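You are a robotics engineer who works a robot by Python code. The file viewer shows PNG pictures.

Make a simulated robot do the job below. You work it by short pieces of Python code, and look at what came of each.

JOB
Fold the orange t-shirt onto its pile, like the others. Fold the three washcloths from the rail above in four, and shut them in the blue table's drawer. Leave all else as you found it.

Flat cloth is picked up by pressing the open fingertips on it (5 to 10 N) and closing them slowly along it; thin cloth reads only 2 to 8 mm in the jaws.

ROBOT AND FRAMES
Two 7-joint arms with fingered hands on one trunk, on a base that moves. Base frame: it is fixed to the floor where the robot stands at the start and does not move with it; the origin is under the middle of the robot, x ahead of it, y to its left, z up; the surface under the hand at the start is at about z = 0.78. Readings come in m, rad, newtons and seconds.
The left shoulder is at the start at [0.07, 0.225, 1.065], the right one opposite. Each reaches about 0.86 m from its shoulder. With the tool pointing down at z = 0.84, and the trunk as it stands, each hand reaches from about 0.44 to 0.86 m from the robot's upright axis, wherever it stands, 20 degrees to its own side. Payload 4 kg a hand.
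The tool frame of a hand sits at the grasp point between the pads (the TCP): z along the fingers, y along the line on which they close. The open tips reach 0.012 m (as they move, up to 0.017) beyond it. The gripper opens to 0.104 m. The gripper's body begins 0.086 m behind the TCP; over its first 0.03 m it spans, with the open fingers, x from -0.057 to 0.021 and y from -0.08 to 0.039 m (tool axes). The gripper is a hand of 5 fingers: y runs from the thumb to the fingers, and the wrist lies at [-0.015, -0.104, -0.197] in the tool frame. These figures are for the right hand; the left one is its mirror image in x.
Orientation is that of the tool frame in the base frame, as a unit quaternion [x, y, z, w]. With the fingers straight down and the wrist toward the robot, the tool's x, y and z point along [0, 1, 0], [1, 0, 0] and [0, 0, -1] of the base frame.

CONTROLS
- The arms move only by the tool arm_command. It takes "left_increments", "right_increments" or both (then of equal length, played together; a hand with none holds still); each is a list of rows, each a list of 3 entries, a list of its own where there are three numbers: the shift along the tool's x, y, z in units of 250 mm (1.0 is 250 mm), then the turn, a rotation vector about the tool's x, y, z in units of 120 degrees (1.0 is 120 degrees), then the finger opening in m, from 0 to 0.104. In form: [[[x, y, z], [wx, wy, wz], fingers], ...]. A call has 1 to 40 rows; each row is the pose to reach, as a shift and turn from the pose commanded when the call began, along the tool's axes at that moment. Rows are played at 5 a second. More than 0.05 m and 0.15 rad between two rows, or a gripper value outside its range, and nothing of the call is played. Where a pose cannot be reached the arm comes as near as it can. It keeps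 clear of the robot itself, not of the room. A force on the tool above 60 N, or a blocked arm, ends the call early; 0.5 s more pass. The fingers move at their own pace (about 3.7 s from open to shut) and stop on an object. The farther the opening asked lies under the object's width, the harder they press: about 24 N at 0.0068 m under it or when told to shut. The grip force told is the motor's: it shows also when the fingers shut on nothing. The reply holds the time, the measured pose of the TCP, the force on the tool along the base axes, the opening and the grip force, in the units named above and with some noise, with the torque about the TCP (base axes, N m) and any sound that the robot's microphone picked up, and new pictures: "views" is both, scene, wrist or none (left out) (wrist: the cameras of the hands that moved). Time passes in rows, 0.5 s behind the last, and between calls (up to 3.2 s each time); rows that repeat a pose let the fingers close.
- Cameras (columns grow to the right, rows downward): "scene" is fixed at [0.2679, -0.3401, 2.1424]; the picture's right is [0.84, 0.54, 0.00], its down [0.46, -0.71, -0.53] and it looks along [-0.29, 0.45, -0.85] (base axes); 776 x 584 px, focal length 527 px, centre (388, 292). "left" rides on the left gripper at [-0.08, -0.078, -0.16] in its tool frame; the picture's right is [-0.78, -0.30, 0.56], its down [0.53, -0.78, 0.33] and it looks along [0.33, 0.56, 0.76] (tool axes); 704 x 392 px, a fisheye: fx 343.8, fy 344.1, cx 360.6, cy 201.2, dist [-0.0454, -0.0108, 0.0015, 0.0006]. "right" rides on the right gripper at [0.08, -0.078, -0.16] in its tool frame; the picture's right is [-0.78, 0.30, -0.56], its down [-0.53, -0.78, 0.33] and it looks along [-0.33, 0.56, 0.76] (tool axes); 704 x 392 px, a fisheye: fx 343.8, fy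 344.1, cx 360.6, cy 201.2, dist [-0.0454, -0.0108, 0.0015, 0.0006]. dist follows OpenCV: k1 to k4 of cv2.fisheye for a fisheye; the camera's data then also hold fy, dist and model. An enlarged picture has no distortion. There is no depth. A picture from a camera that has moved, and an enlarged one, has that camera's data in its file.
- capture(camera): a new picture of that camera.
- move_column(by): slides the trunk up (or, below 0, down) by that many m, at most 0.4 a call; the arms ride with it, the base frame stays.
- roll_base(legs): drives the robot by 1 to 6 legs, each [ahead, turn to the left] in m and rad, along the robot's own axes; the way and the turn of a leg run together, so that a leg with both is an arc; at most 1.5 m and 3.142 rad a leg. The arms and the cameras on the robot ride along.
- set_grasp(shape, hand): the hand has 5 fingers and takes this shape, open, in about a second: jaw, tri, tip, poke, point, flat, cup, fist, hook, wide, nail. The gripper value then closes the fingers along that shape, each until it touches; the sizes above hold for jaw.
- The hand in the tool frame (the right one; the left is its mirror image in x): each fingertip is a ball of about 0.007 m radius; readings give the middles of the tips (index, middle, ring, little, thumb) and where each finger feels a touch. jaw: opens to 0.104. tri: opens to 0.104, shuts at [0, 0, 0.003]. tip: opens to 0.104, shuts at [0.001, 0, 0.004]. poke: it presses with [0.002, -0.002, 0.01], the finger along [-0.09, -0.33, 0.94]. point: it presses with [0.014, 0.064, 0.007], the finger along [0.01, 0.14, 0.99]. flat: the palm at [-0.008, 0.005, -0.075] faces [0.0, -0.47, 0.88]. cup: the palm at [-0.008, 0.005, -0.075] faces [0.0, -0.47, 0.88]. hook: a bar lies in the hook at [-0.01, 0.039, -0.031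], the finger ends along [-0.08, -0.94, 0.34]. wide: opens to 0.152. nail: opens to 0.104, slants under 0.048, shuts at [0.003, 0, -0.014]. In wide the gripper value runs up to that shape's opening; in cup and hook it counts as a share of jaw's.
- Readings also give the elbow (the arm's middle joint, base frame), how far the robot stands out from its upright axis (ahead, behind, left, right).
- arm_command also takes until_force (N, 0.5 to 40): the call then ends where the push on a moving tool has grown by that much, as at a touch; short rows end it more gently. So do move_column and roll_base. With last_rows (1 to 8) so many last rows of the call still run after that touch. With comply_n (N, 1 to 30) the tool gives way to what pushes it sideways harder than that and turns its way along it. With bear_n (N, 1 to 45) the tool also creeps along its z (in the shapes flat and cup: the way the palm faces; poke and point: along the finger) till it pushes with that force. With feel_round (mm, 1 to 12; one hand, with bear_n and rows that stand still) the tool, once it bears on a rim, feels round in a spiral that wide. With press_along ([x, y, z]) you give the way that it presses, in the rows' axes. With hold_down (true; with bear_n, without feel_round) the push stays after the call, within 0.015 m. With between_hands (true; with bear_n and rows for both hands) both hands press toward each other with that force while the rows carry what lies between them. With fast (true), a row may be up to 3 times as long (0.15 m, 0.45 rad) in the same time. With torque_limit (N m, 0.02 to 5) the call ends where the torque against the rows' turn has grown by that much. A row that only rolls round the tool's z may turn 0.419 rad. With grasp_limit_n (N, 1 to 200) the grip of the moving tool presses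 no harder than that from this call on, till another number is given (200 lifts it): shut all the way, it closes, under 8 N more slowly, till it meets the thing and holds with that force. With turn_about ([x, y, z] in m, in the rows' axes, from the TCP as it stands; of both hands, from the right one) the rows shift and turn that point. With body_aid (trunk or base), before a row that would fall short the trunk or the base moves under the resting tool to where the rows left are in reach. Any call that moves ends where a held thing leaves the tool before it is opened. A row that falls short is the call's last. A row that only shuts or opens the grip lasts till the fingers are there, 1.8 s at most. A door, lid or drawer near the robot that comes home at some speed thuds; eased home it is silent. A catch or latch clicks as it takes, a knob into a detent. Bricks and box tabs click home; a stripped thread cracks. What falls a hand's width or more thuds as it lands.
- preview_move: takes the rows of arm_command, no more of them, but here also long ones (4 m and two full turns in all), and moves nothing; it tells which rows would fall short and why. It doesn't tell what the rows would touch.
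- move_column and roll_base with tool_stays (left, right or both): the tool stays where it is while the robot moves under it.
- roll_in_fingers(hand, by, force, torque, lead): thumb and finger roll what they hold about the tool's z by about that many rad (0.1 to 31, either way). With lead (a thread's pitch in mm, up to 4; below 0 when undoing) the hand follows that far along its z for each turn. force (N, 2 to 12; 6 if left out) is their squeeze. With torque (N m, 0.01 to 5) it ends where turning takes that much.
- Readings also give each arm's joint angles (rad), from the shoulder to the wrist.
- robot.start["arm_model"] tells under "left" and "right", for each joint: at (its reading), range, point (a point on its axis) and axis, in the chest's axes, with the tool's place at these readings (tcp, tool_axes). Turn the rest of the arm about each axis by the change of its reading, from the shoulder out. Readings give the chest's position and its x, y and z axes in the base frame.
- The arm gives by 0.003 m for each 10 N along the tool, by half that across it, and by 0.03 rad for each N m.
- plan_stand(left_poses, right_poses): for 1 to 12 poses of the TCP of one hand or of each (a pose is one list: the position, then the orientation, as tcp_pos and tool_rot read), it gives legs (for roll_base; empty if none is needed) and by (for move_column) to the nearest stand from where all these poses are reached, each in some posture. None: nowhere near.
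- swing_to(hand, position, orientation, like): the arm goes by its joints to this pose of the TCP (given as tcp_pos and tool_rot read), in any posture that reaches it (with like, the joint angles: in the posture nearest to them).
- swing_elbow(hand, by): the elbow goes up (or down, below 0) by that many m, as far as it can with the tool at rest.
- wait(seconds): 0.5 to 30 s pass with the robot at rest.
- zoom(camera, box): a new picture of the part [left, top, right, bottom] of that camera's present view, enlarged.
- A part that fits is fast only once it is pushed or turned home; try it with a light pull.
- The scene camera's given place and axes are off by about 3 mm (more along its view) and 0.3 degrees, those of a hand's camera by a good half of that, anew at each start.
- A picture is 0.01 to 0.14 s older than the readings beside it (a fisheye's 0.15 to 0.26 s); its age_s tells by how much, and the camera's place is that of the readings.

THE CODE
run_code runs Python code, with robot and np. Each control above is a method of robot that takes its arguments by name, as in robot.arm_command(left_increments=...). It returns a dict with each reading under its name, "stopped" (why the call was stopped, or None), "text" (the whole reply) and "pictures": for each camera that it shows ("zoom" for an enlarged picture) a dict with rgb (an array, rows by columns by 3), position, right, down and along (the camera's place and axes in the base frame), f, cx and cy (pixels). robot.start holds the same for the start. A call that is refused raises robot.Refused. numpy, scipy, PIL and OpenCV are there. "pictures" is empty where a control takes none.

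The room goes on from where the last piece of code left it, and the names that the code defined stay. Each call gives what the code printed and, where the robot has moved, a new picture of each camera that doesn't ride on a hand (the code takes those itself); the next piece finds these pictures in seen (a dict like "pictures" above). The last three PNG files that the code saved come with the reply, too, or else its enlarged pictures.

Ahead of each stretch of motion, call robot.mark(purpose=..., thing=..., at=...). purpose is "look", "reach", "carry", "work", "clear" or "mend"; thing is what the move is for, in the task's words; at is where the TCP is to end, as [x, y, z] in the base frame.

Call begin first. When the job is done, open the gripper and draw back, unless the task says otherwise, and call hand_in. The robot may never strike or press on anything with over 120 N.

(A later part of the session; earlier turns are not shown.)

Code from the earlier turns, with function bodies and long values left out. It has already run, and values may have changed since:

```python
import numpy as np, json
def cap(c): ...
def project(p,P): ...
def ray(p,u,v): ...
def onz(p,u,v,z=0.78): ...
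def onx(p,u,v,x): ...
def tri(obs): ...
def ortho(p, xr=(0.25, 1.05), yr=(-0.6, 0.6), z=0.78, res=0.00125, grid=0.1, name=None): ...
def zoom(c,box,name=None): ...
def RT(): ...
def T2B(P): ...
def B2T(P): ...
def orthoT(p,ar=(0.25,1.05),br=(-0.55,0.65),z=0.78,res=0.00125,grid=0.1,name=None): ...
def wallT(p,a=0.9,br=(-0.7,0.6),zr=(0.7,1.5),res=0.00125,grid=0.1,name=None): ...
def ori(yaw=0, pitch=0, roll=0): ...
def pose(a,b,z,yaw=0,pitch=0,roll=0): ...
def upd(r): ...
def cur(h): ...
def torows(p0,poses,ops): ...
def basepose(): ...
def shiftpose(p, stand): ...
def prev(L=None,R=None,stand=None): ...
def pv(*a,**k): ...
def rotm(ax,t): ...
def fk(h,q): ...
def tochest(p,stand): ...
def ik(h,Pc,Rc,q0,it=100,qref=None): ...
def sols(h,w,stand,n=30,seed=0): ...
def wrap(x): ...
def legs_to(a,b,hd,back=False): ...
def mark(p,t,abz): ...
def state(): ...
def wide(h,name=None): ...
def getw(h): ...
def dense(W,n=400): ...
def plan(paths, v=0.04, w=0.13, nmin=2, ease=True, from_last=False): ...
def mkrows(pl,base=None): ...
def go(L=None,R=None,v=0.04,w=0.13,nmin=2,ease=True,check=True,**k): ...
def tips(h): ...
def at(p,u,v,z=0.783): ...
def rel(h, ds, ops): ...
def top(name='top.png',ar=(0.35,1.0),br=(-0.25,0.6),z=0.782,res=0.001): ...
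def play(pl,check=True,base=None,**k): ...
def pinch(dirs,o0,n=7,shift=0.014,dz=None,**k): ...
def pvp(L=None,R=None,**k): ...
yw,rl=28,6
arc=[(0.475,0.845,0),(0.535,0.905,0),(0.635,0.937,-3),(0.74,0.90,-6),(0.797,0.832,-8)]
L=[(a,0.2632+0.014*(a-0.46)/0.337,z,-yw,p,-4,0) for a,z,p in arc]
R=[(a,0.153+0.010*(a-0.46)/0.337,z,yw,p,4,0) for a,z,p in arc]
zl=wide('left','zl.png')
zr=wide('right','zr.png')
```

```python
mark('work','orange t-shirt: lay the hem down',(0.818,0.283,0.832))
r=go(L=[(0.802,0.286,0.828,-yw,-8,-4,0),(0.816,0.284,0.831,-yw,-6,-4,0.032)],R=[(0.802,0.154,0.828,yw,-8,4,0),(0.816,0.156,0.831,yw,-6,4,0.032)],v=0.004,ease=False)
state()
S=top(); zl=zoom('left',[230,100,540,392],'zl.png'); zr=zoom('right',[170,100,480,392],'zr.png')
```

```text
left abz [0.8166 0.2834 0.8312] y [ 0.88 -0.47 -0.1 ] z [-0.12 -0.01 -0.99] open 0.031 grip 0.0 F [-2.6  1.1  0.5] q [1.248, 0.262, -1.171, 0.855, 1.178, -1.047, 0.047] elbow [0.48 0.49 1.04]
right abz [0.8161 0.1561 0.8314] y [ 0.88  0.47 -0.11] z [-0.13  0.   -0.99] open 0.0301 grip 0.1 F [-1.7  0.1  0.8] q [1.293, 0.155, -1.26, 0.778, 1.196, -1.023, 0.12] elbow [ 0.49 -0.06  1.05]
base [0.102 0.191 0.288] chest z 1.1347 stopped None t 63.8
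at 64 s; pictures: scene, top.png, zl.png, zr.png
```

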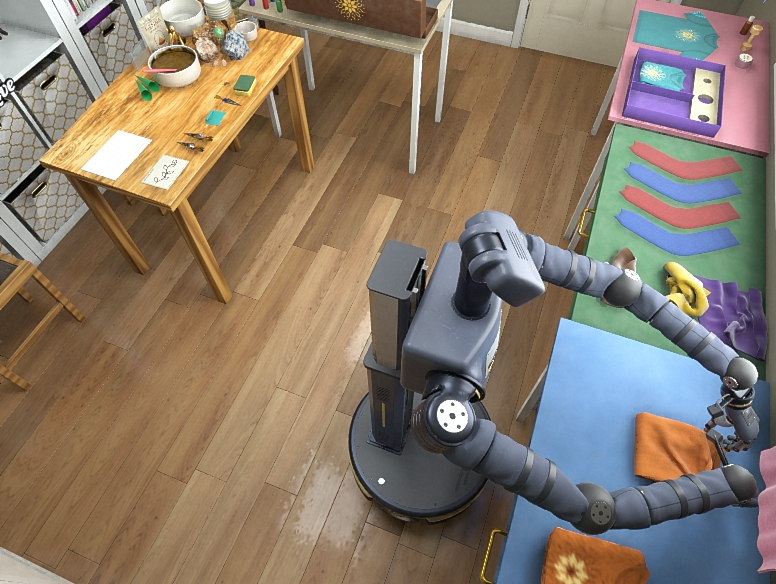

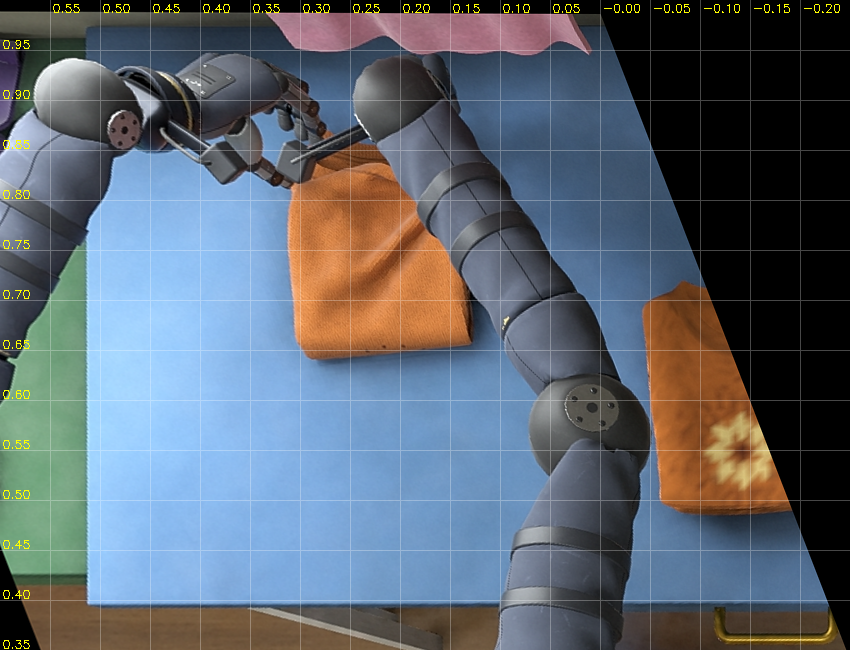

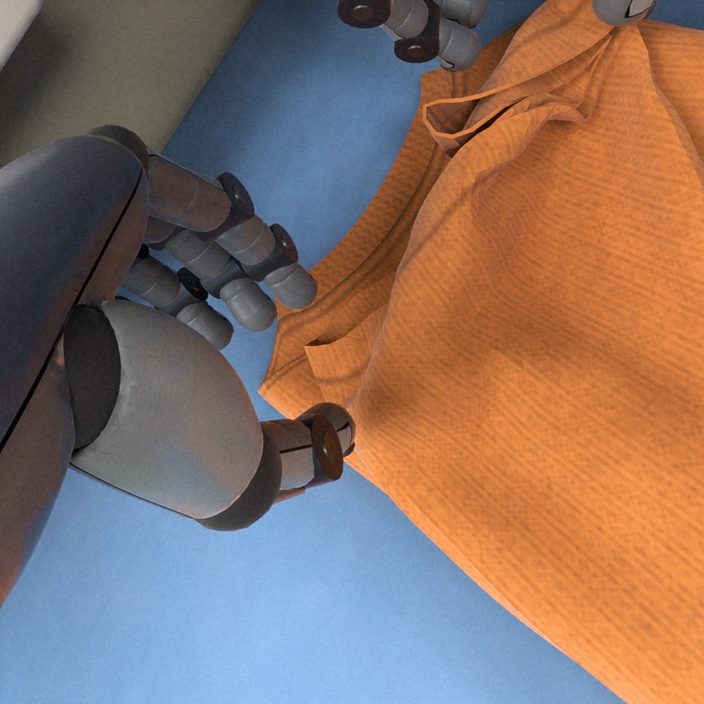

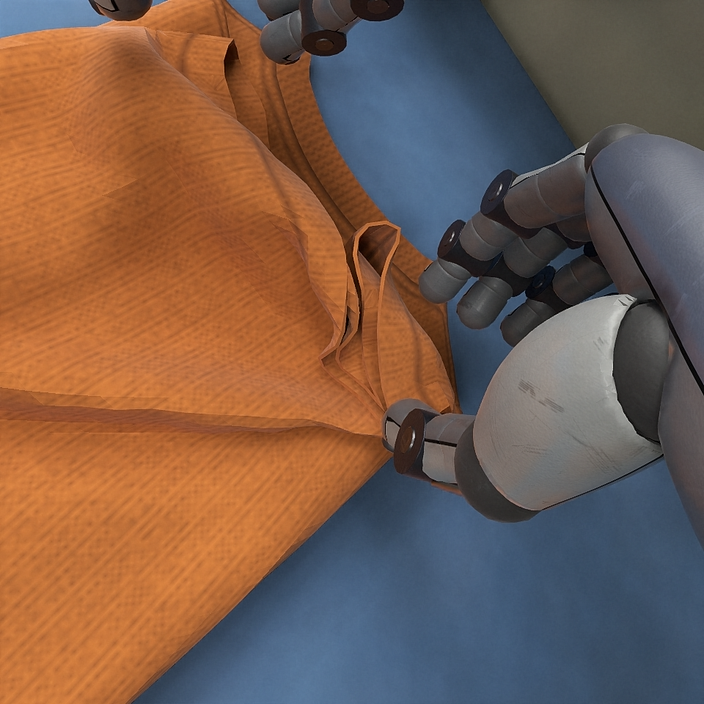

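```python
mark('work','orange t-shirt: stroke the hem flat',(0.875,0.16,0.83))
r=go(L=[(0.835,0.281,0.826,-yw,8,-4,0.032),(0.872,0.281,0.824,-yw,16,-4,0.032)],R=[(0.835,0.160,0.828,yw,8,4,0.032),(0.872,0.160,0.824,yw,16,4,0.032)],v=0.01,w=0.1)
state(); print(tips('left'),tips('right'))
S=top(); zl=zoom('left',[230,60,600,392],'zl.png'); zr=zoom('right',[110,60,480,392],'zr.png')
```

```text
left abz [0.8716 0.2811 0.8235] y [ 0.85 -0.45  0.28] z [ 0.21 -0.19 -0.96] open 0.0319 grip 0.0 F [-1.4  0.1 -1.4] q [1.134, 0.3, -1.107, 0.841, 1.206, -0.602, -0.108] elbow [0.46 0.5  1.01]
right abz [0.8718 0.1597 0.8243] y [0.85 0.45 0.28] z [ 0.21  0.19 -0.96] open 0.031 grip 0.1 F [-0.4  1.   0.2] q [1.173, 0.211, -1.196, 0.806, 1.119, -0.569, 0.059] elbow [ 0.48 -0.08  1.02]
base [0.102 0.191 0.288] chest z 1.1351 stopped None t 66.3
[[0.8887 0.2651 0.8266]
 [0.8977 0.2795 0.8253]
 [0.9055 0.2952 0.8282]
 [0.9117 0.3085 0.8395]
 [0.8523 0.2914 0.8139]] [[0.89   0.1759 0.8274]
 [0.8987 0.1606 0.8263]
 [0.9043 0.1464 0.8283]
 [0.9107 0.1324 0.8403]
 [0.8518 0.1493 0.8149]]
at 67 s; pictures: scene, top.png, zl.png, zr.png
```

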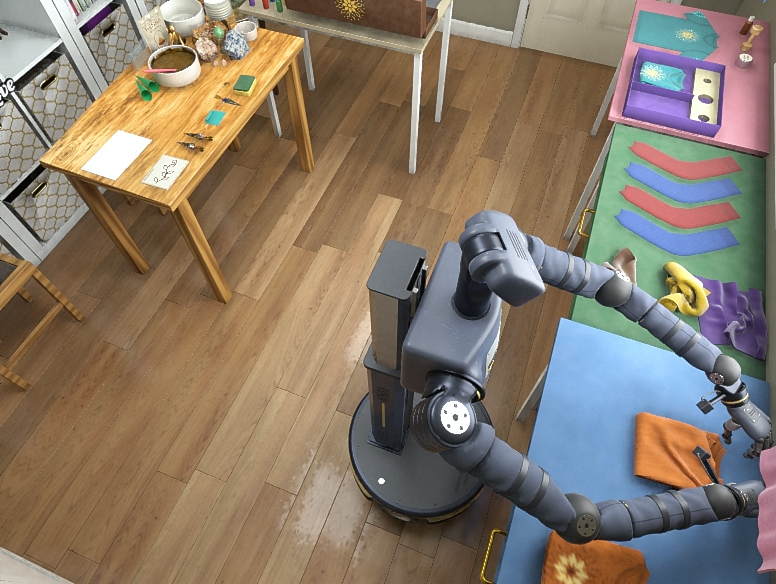

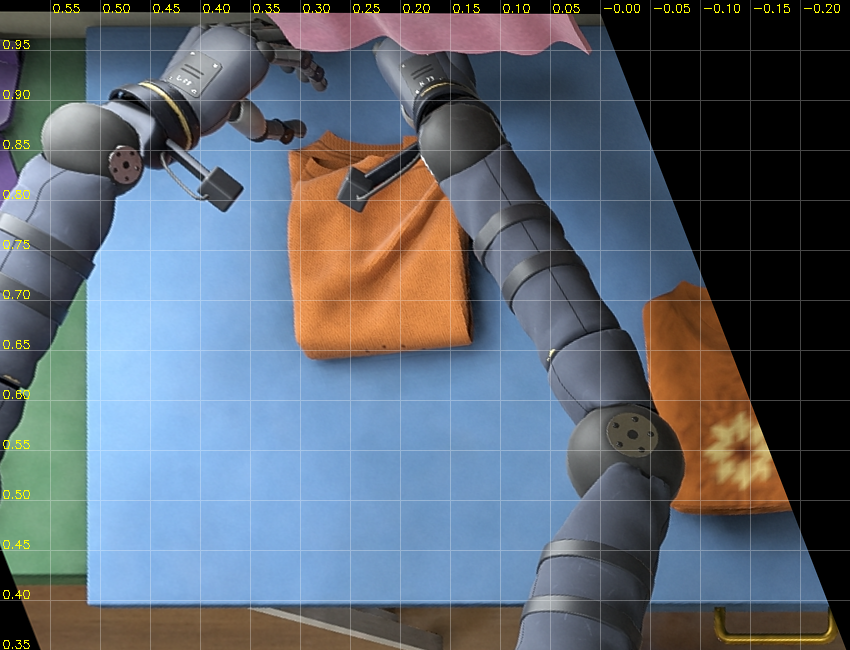

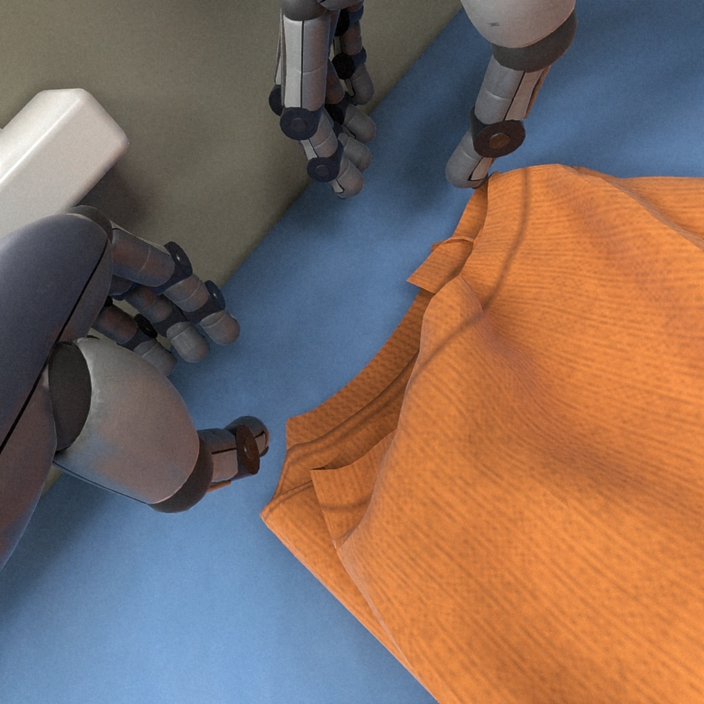

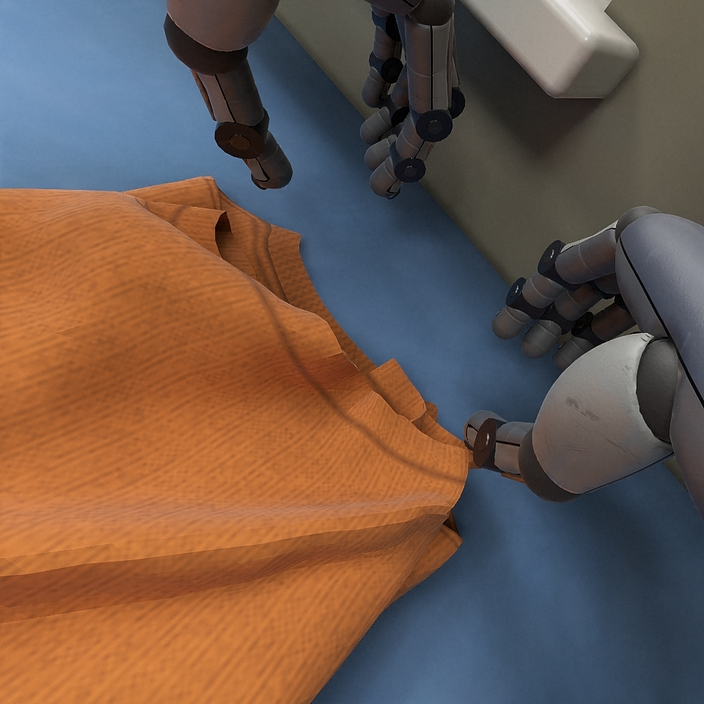

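```python
Lp=[(0.84,0.30,0.86,-28,12,0,0.032),(0.70,0.42,0.90,-25,5,0,0.032),(0.58,0.50,0.92,-20,0,0,0.032)]
Rp=[(0.84,0.17,0.86,24,14,2,0.036),(0.72,0.205,0.865,12,12,0,0.04),(0.646,0.218,0.835,5,12,0,0.04)]
print(pvp(Lp,Rp))
for pe in (-45,-30):
    Rt=[(0.646,0.218,0.80,5,12,0,0.0),(0.66,0.218,0.92,5,0,0,0),(0.66,0.20,1.05,15,-10,0,0),(0.64,0.05,1.09,90,-25,0,0),(0.68,-0.12,1.09,165,pe,0,0),(0.715,-0.15,1.05,183,pe,0,0),(0.62,-0.15,0.98,183,pe,0,0),(0.485,-0.155,0.86,183,pe,0,0)]
    print(pe,pvp(Lp+[Lp[-1]]*len(Rt),Rp+Rt))
```

```text
(12, 'every row is in reach')
-45 (50, 'every row is in reach')
-30 (49, 'every row is in reach')
at 67 s; pictures: scene
```

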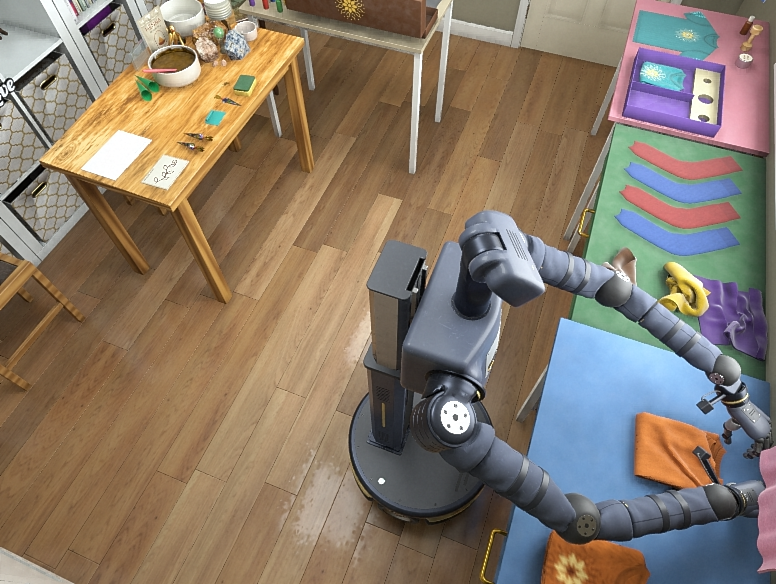

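```python
mark('reach','orange t-shirt: folded edge',(0.646,0.218,0.835))
Lp=[(0.84,0.30,0.86,-30,12,0,0.032),(0.70,0.44,0.91,-55,5,0,0.032),(0.57,0.52,0.95,-80,0,0,0.032)]
r=go(L=Lp,R=Rp); state(); print(tips('right'))
S=top(); zl=wide('left','zl.png'); zr=zoom('right',[110,60,480,392],'zr.png')
```

```text
left abz [0.57   0.5196 0.9494] y [ 0.18 -0.98  0.  ] z [ 0. -0. -1.] open 0.0319 grip 0.1 F [ 0.3 -0.4  0.4] q [1.065, 1.251, -0.906, 1.723, 1.979, -1.403, -0.983] elbow [0.28 0.73 1.09]
right abz [0.6459 0.2187 0.8347] y [0.97 0.08 0.21] z [ 0.21  0.02 -0.98] open 0.0384 grip 0.2 F [1.4 0.5 1.6] q [1.012, 0.307, -1.363, 1.836, 0.229, -1.501, 1.318] elbow [ 0.45 -0.11  0.97]
base [0.102 0.191 0.288] chest z 1.1347 stopped None t 69.5
[[0.6715 0.2272 0.8365]
 [0.6741 0.2101 0.8367]
 [0.6756 0.1925 0.8408]
 [0.675  0.1789 0.8526]
 [0.6209 0.215  0.8263]]
at 69 s; pictures: scene, top.png, zl.png, zr.png
```

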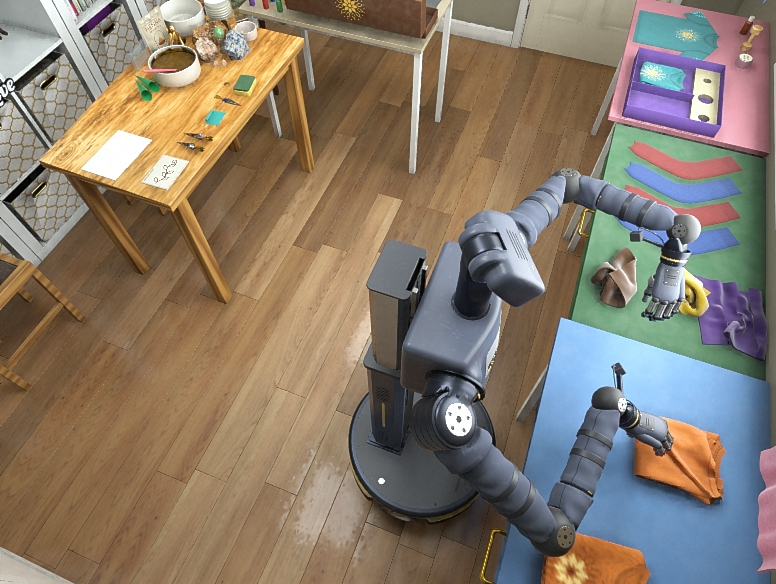

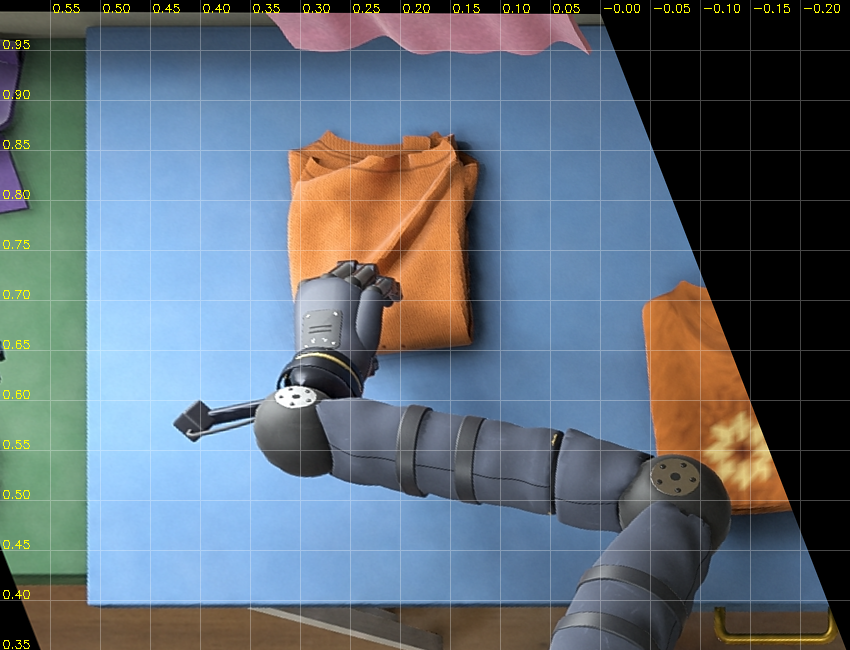

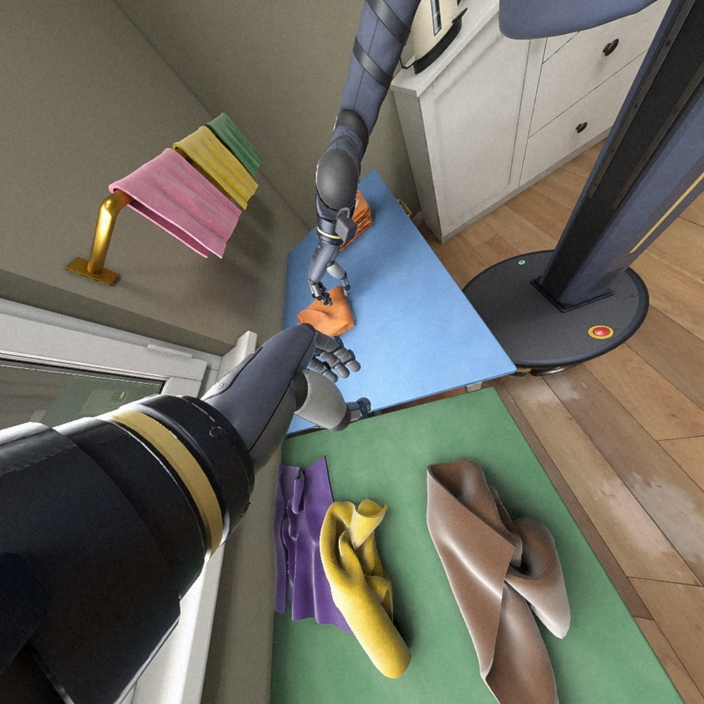

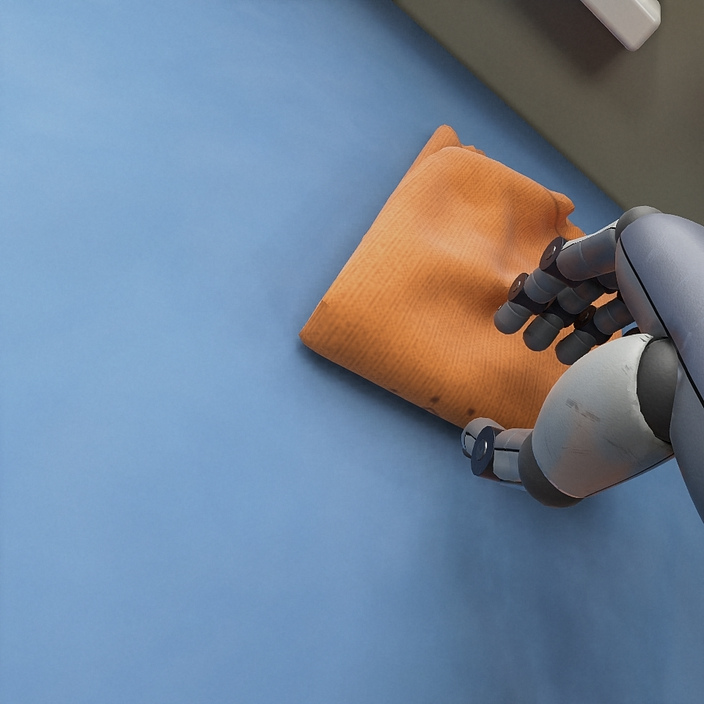

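```python
for z in (0.787,0.795): print(z,at(zr,300,340,z),at(zr,460,429,z))
zz=zoom('left',[290,60,400,170],'zz.png')
Lrail=zoom('left',[0,0,330,200],'zrail.png'); Lw=zl
```

```text
0.787 [0.6332 0.2938 0.787 ] [0.6382 0.2098 0.787 ]
0.795 [0.6288 0.2936 0.795 ] [0.6336 0.2132 0.795 ]
at 69 s; pictures: zz.png, zrail.png
```

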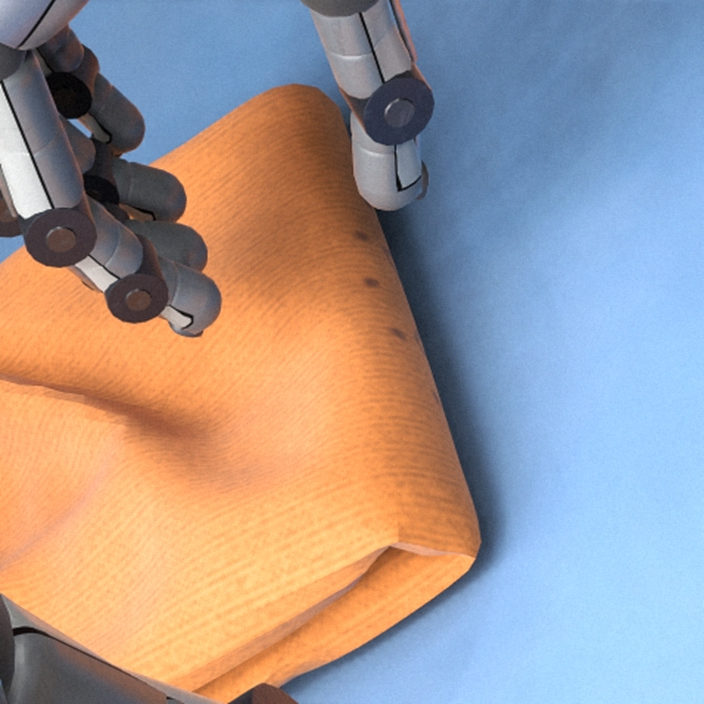

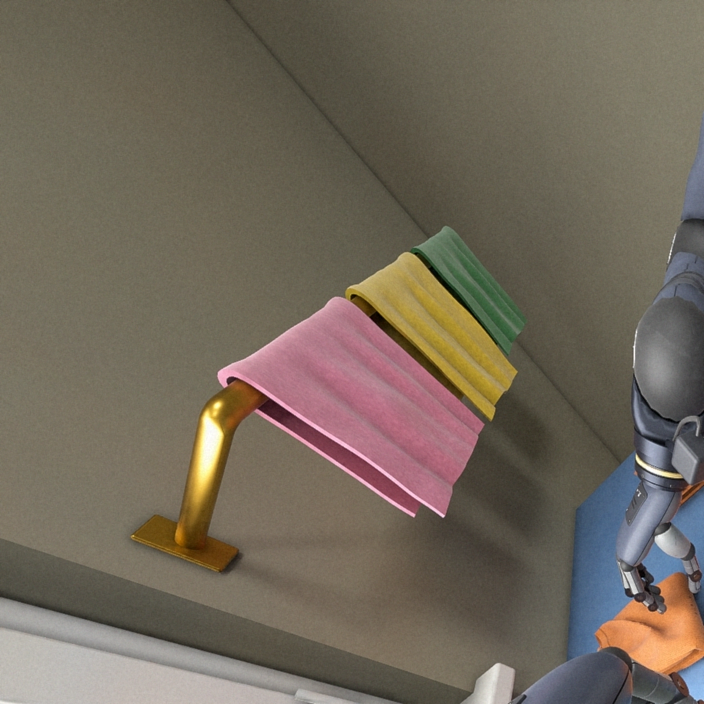

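```python
mark('reach','orange t-shirt: folded edge',(0.644,0.219,0.80))
pl=plan({'right':[(0.644,0.219,0.806,4,12,0,0.04)]},v=0.008,ease=False)
pl={h:np.vstack([D]+[D[-1:]]*5) for h,D in pl.items()}
r=play(pl,bear_n=6)
state(); print(tips('right'))
zz=zoom('left',[300,70,410,180],'zz.png')
```

```text
left abz [0.5702 0.5194 0.9495] y [ 0.18 -0.98  0.  ] z [ 0. -0. -1.] open 0.0319 grip 0.0 F [ 0.3 -0.3  0.4] q [1.065, 1.25, -0.908, 1.721, 1.977, -1.403, -0.981] elbow [0.28 0.73 1.09]
right abz [0.6436 0.2188 0.8106] y [0.98 0.07 0.2 ] z [ 0.2   0.01 -0.98] open 0.0384 grip 0.1 F [-0.5  1.4  2.7] q [0.976, 0.293, -1.386, 1.799, 0.185, -1.489, 1.337] elbow [ 0.44 -0.11  0.96]
base [0.102 0.191 0.288] chest z 1.1347 stopped None t 71.5
[[0.6695 0.2269 0.8122]
 [0.6717 0.2097 0.8125]
 [0.673  0.1922 0.8169]
 [0.6721 0.1787 0.8288]
 [0.6186 0.2155 0.8024]]
at 72 s; pictures: scene, zz.png
```

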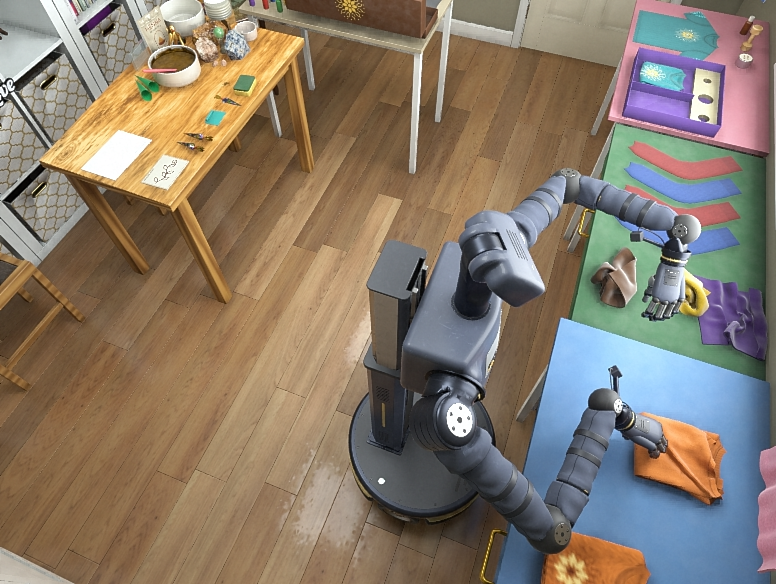

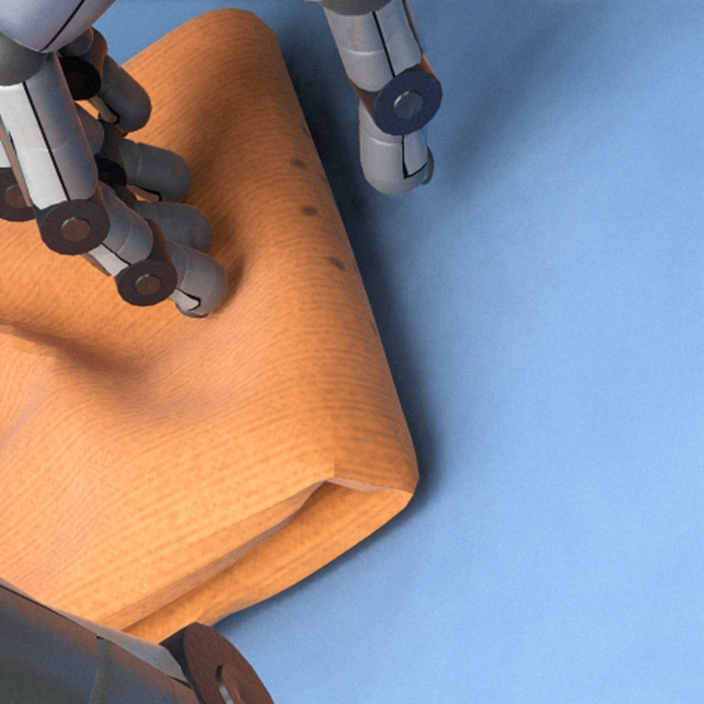

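```python
r=upd(robot.arm_command(right_increments=rel('right',[(0,0,-0.004),(0,0,-0.008),(0,0,-0.011),(0,0,-0.013),(0,0,-0.015)],[0.04]*5),until_force=8))
state(); print(tips('right'))
zz=zoom('left',[300,70,410,180],'zz.png')
```

```text
left abz [0.5695 0.5194 0.9499] y [ 0.18 -0.98  0.  ] z [ 0. -0. -1.] open 0.0319 grip 0.1 F [ 0.  -0.9  0.2] q [1.065, 1.25, -0.906, 1.721, 1.979, -1.403, -0.981] elbow [0.28 0.73 1.09]
right abz [0.6434 0.2185 0.7983] y [0.98 0.07 0.21] z [ 0.21  0.01 -0.98] open 0.0394 grip 0.1 F [-1.4  0.9  7.5] q [0.955, 0.295, -1.395, 1.78, 0.162, -1.463, 1.344] elbow [ 0.44 -0.11  0.95]
base [0.102 0.191 0.288] chest z 1.1348 stopped None t 73.0
[[0.6705 0.2262 0.7995]
 [0.6715 0.2095 0.8002]
 [0.6728 0.192  0.8046]
 [0.672  0.1786 0.8165]
 [0.617  0.2164 0.7898]]
at 73 s; pictures: scene, zz.png
```

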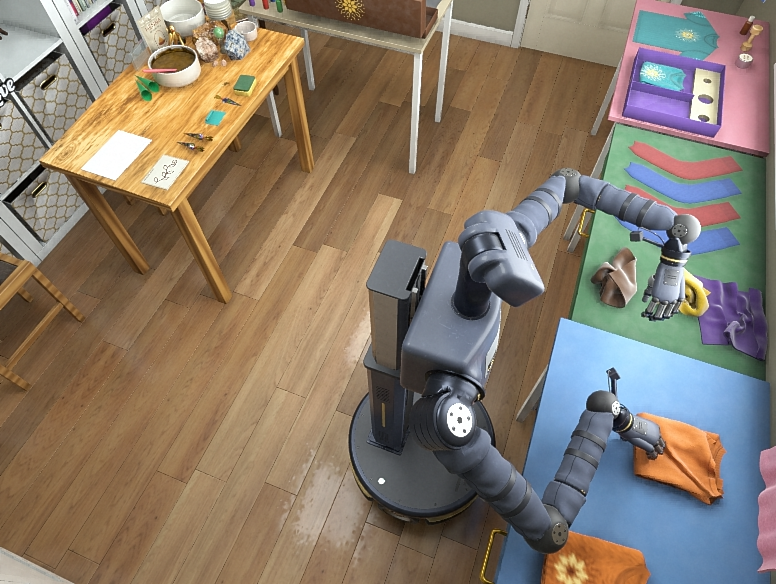

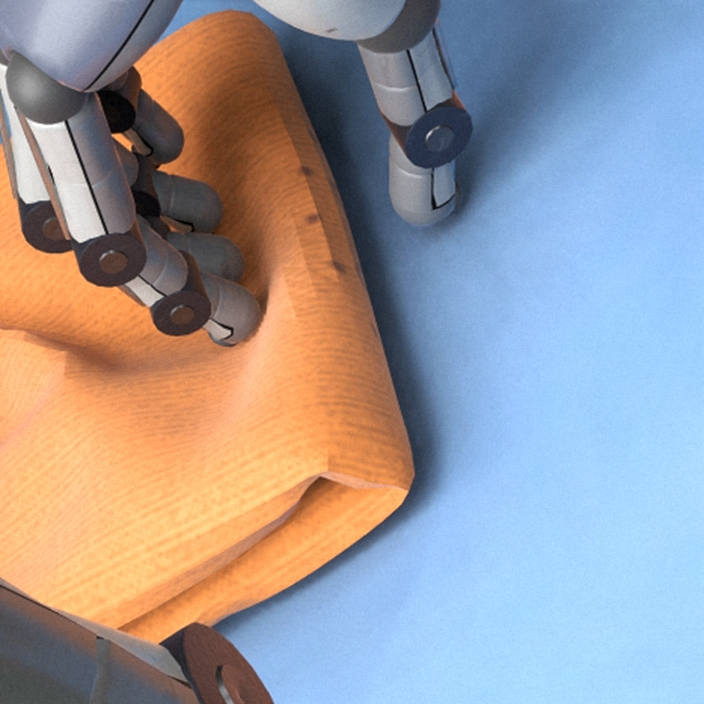

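```python
mark('work','orange t-shirt: grip the fold',(0.657,0.2195,0.798))
w0=getw('right'); w1=w0.copy(); w1[0]+=0.014; w1[1]+=0.001; w1[4]=22; w1[6]=0; w0[6]=0.04
s=np.r_[np.linspace(0,1,11)[1:],1,1][:,None]
D=w0*(1-s)+w1*s
s2=np.minimum(s[:,0]/0.75,1); D[:,0]=w0[0]+0.014*s2; D[:,4]=w0[4]+(22-w0[4])*s2
r=play({'right':D})
state(); print(tips('right'))
zz=zoom('left',[290,60,400,170],'zz.png'); zr=zoom('right',[110,60,480,392],'zr.png')
```

```text
left abz [0.5697 0.5195 0.9498] y [ 0.18 -0.98  0.  ] z [ 0. -0. -1.] open 0.0319 grip 0.1 F [-1.3 -0.8 -0.8] q [1.065, 1.251, -0.906, 1.721, 1.979, -1.403, -0.981] elbow [0.28 0.73 1.09]
right abz [0.6573 0.2192 0.7957] y [0.93 0.07 0.37] z [ 0.37  0.02 -0.93] open 0.0084 grip 24.2 F [-0.4  1.   3. ] q [0.916, 0.307, -1.45, 1.777, -0.066, -1.403, 1.428] elbow [ 0.43 -0.11  0.94]
base [0.102 0.191 0.288] chest z 1.1347 stopped None t 75.9
[[0.6704 0.2253 0.797 ]
 [0.6706 0.2091 0.7969]
 [0.6655 0.1912 0.7976]
 [0.6643 0.1766 0.8097]
 [0.6554 0.2205 0.7966]]
at 76 s; pictures: scene, zz.png, zr.png
```

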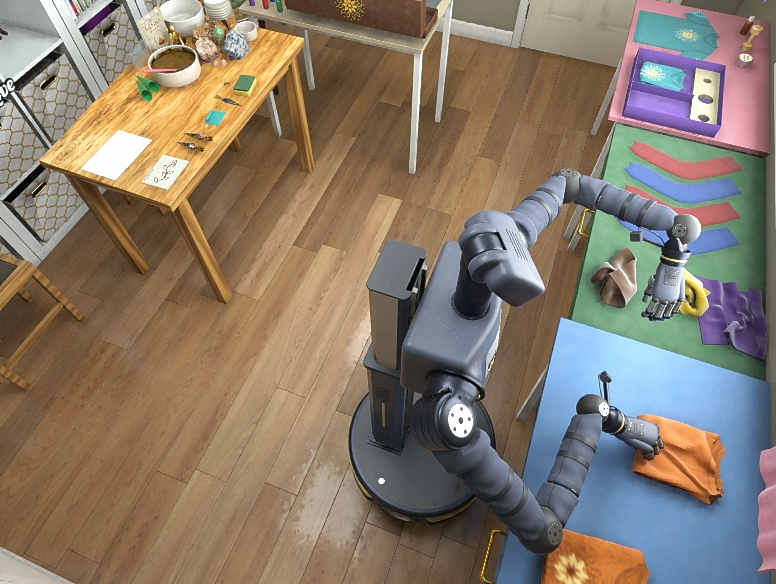

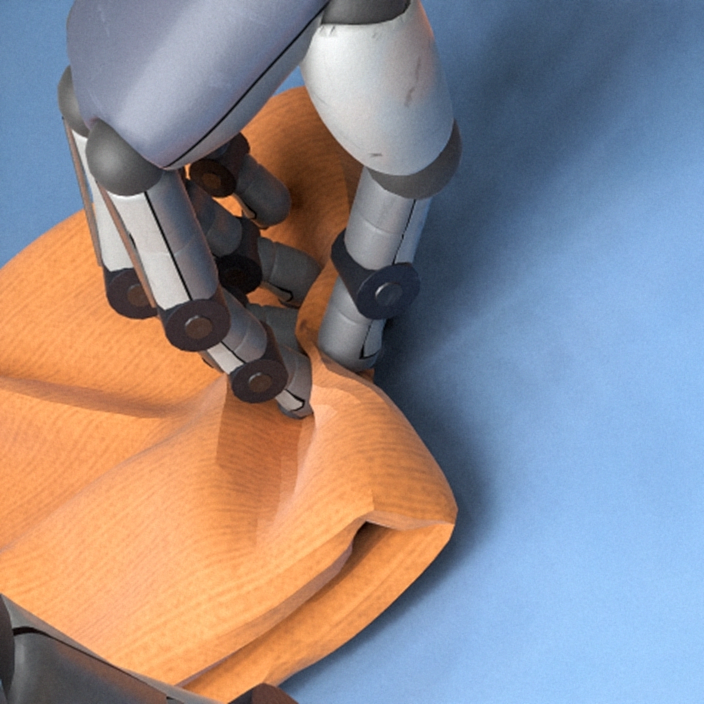

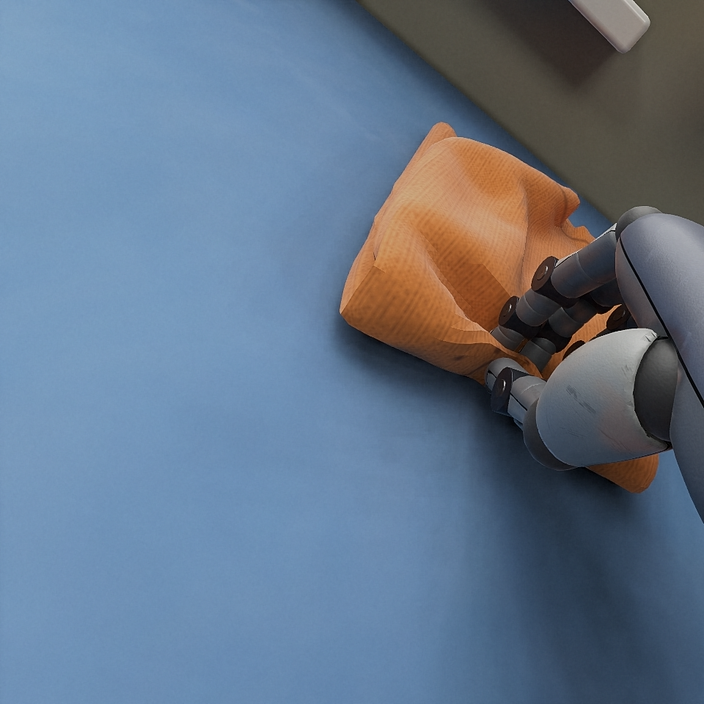

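```python
mark('carry','orange t-shirt',(0.66,0.21,1.06))
r=go(R=[(0.672,0.22,0.87,4,18,0,0),(0.68,0.22,0.97,4,5,0,0),(0.665,0.21,1.055,8,-5,0,0)],v=0.022)
state()
zz=zoom('left',[200,0,440,200],'zz.png'); zr=wide('right','zr.png')
```

```text
left abz [0.5701 0.5196 0.9496] y [ 0.18 -0.98  0.  ] z [ 0. -0. -1.] open 0.0319 grip 0.1 F [-0.9  0.7 -0.1] q [1.063, 1.251, -0.908, 1.721, 1.977, -1.4, -0.983] elbow [0.28 0.73 1.09]
right abz [0.6646 0.2107 1.0546] y [ 0.99  0.13 -0.08] z [-0.08 -0.01 -1.  ] open 0.0034 grip 24.2 F [-0.6  0.7 -0.3] q [1.536, 0.229, -1.141, 1.587, 1.007, -1.745, 1.054] elbow [ 0.5  -0.09  1.13]
base [0.102 0.191 0.288] chest z 1.1362 stopped None t 79.2
at 80 s; pictures: scene, zz.png, zr.png
```

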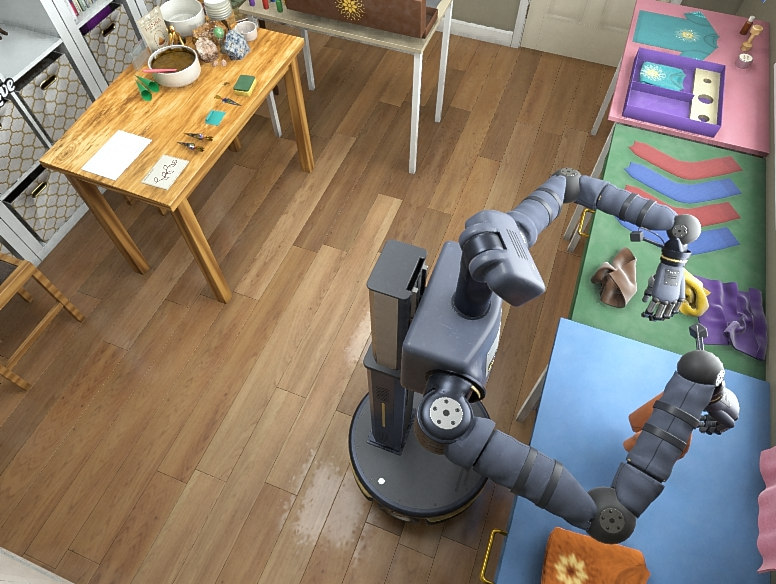

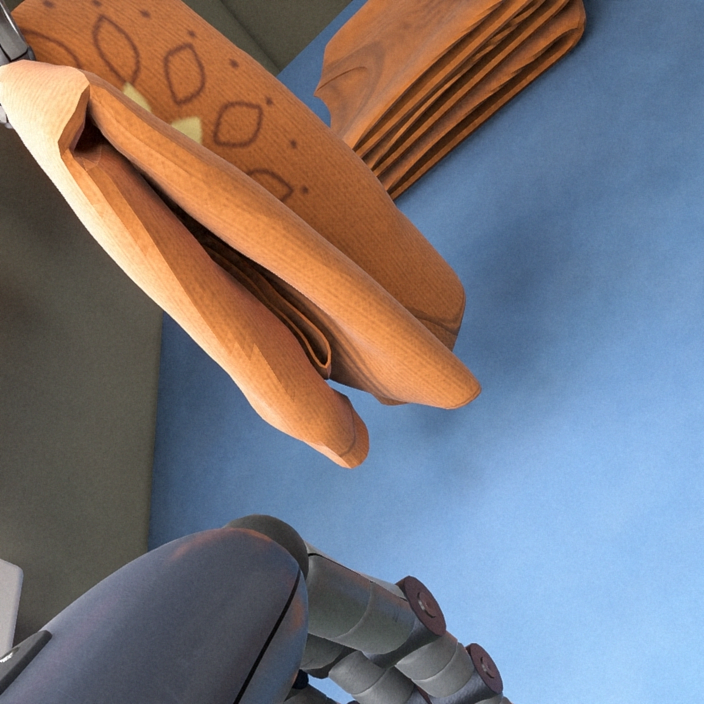

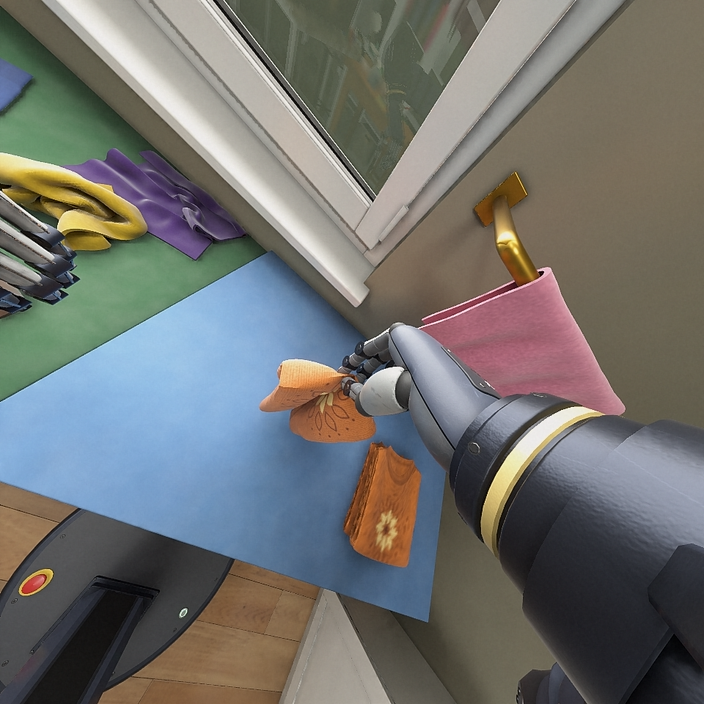

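```python
zl=wide('left','zl.png'); zz=zoom('left',[120,0,440,200],'zz.png'); zr=zoom('right',[200,140,460,392],'zr.png')
state()
```

```text
left abz [0.5701 0.5196 0.9496] y [ 0.18 -0.98  0.  ] z [ 0. -0. -1.] open 0.0319 grip 0.1 F [-0.9  0.7 -0.1] q [1.063, 1.251, -0.908, 1.721, 1.977, -1.4, -0.983] elbow [0.28 0.73 1.09]
right abz [0.6646 0.2107 1.0546] y [ 0.99  0.13 -0.08] z [-0.08 -0.01 -1.  ] open 0.0034 grip 24.2 F [-0.6  0.7 -0.3] q [1.536, 0.229, -1.141, 1.587, 1.007, -1.745, 1.054] elbow [ 0.5  -0.09  1.13]
base [0.102 0.191 0.288] chest z 1.1362 stopped None t 79.2
at 81 s; pictures: zl.png, zz.png, zr.png
```

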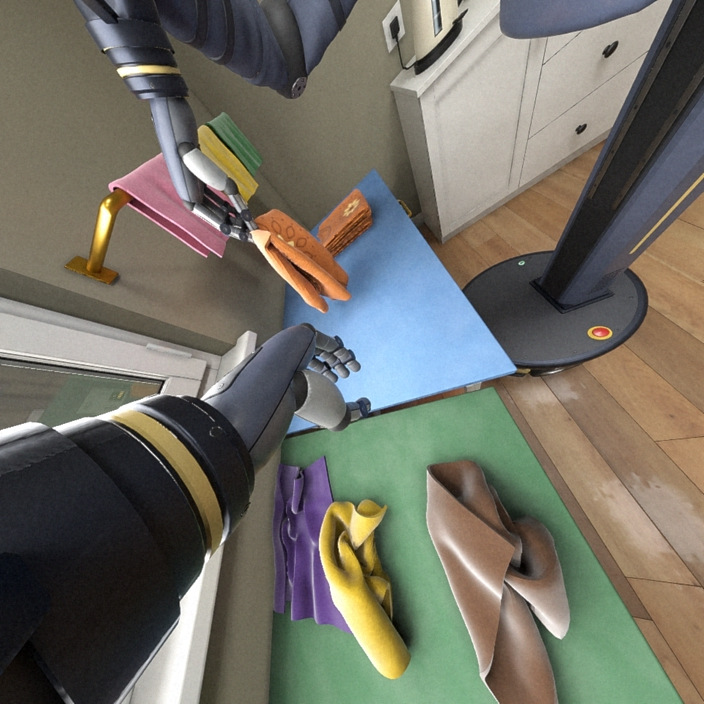

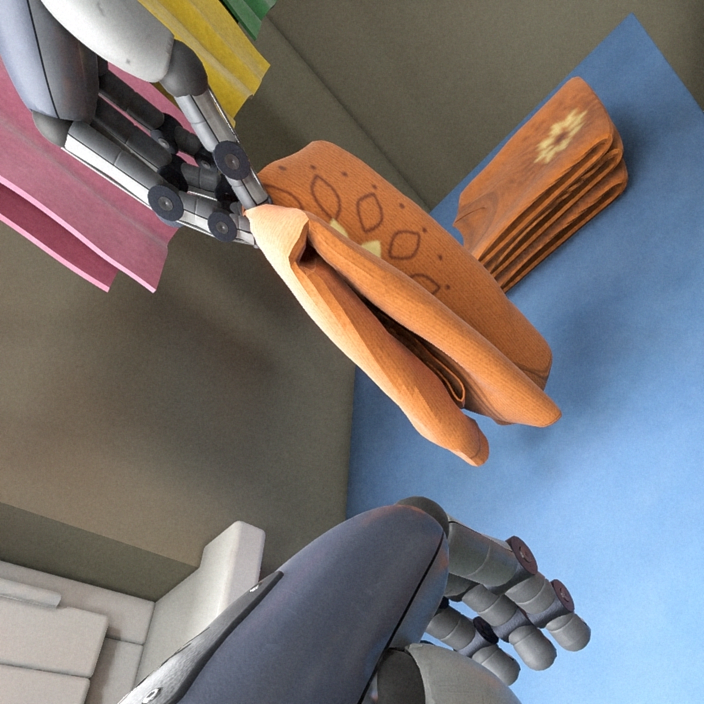

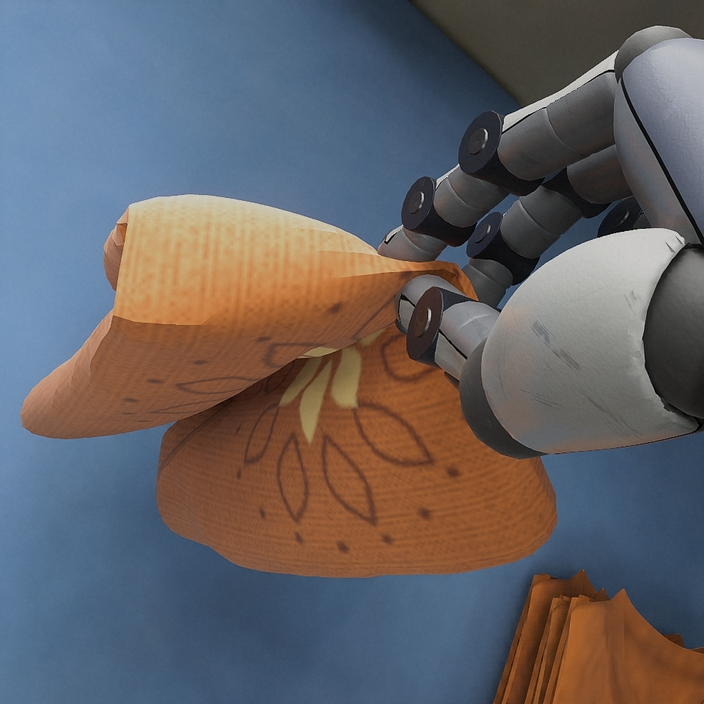

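```python
mark('carry','orange t-shirt',(0.68,-0.148,1.085))
r=go(R=[(0.655,0.14,1.085,45,-10,0,0),(0.645,0.02,1.095,105,-20,0,0),(0.665,-0.10,1.092,160,-28,0,0),(0.68,-0.148,1.085,185,-30,0,0)],v=0.03,w=0.11)
state()
zz=zoom('left',[200,0,440,140],'zz.png'); zr=wide('right','zr.png')
```

```text
left abz [0.5701 0.5193 0.9497] y [ 0.18 -0.98  0.  ] z [ 0. -0. -1.] open 0.0319 grip 0.0 F [-0.5  1.3  0.1] q [1.072, 1.251, -0.915, 1.721, 1.981, -1.4, -0.983] elbow [0.28 0.73 1.09]
right abz [ 0.6811 -0.1486  1.0857] y [-0.86 -0.08 -0.5 ] z [ 0.49  0.04 -0.87] open 0.0034 grip 24.0 F [1.1 3.4 0.2] q [2.016, 0.794, -1.761, 1.267, 1.871, -1.909, -2.745] elbow [ 0.4  -0.25  1.24]
base [0.102 0.191 0.288] chest z 1.135 stopped None t 86.9
at 87 s; pictures: scene, zz.png, zr.png
```

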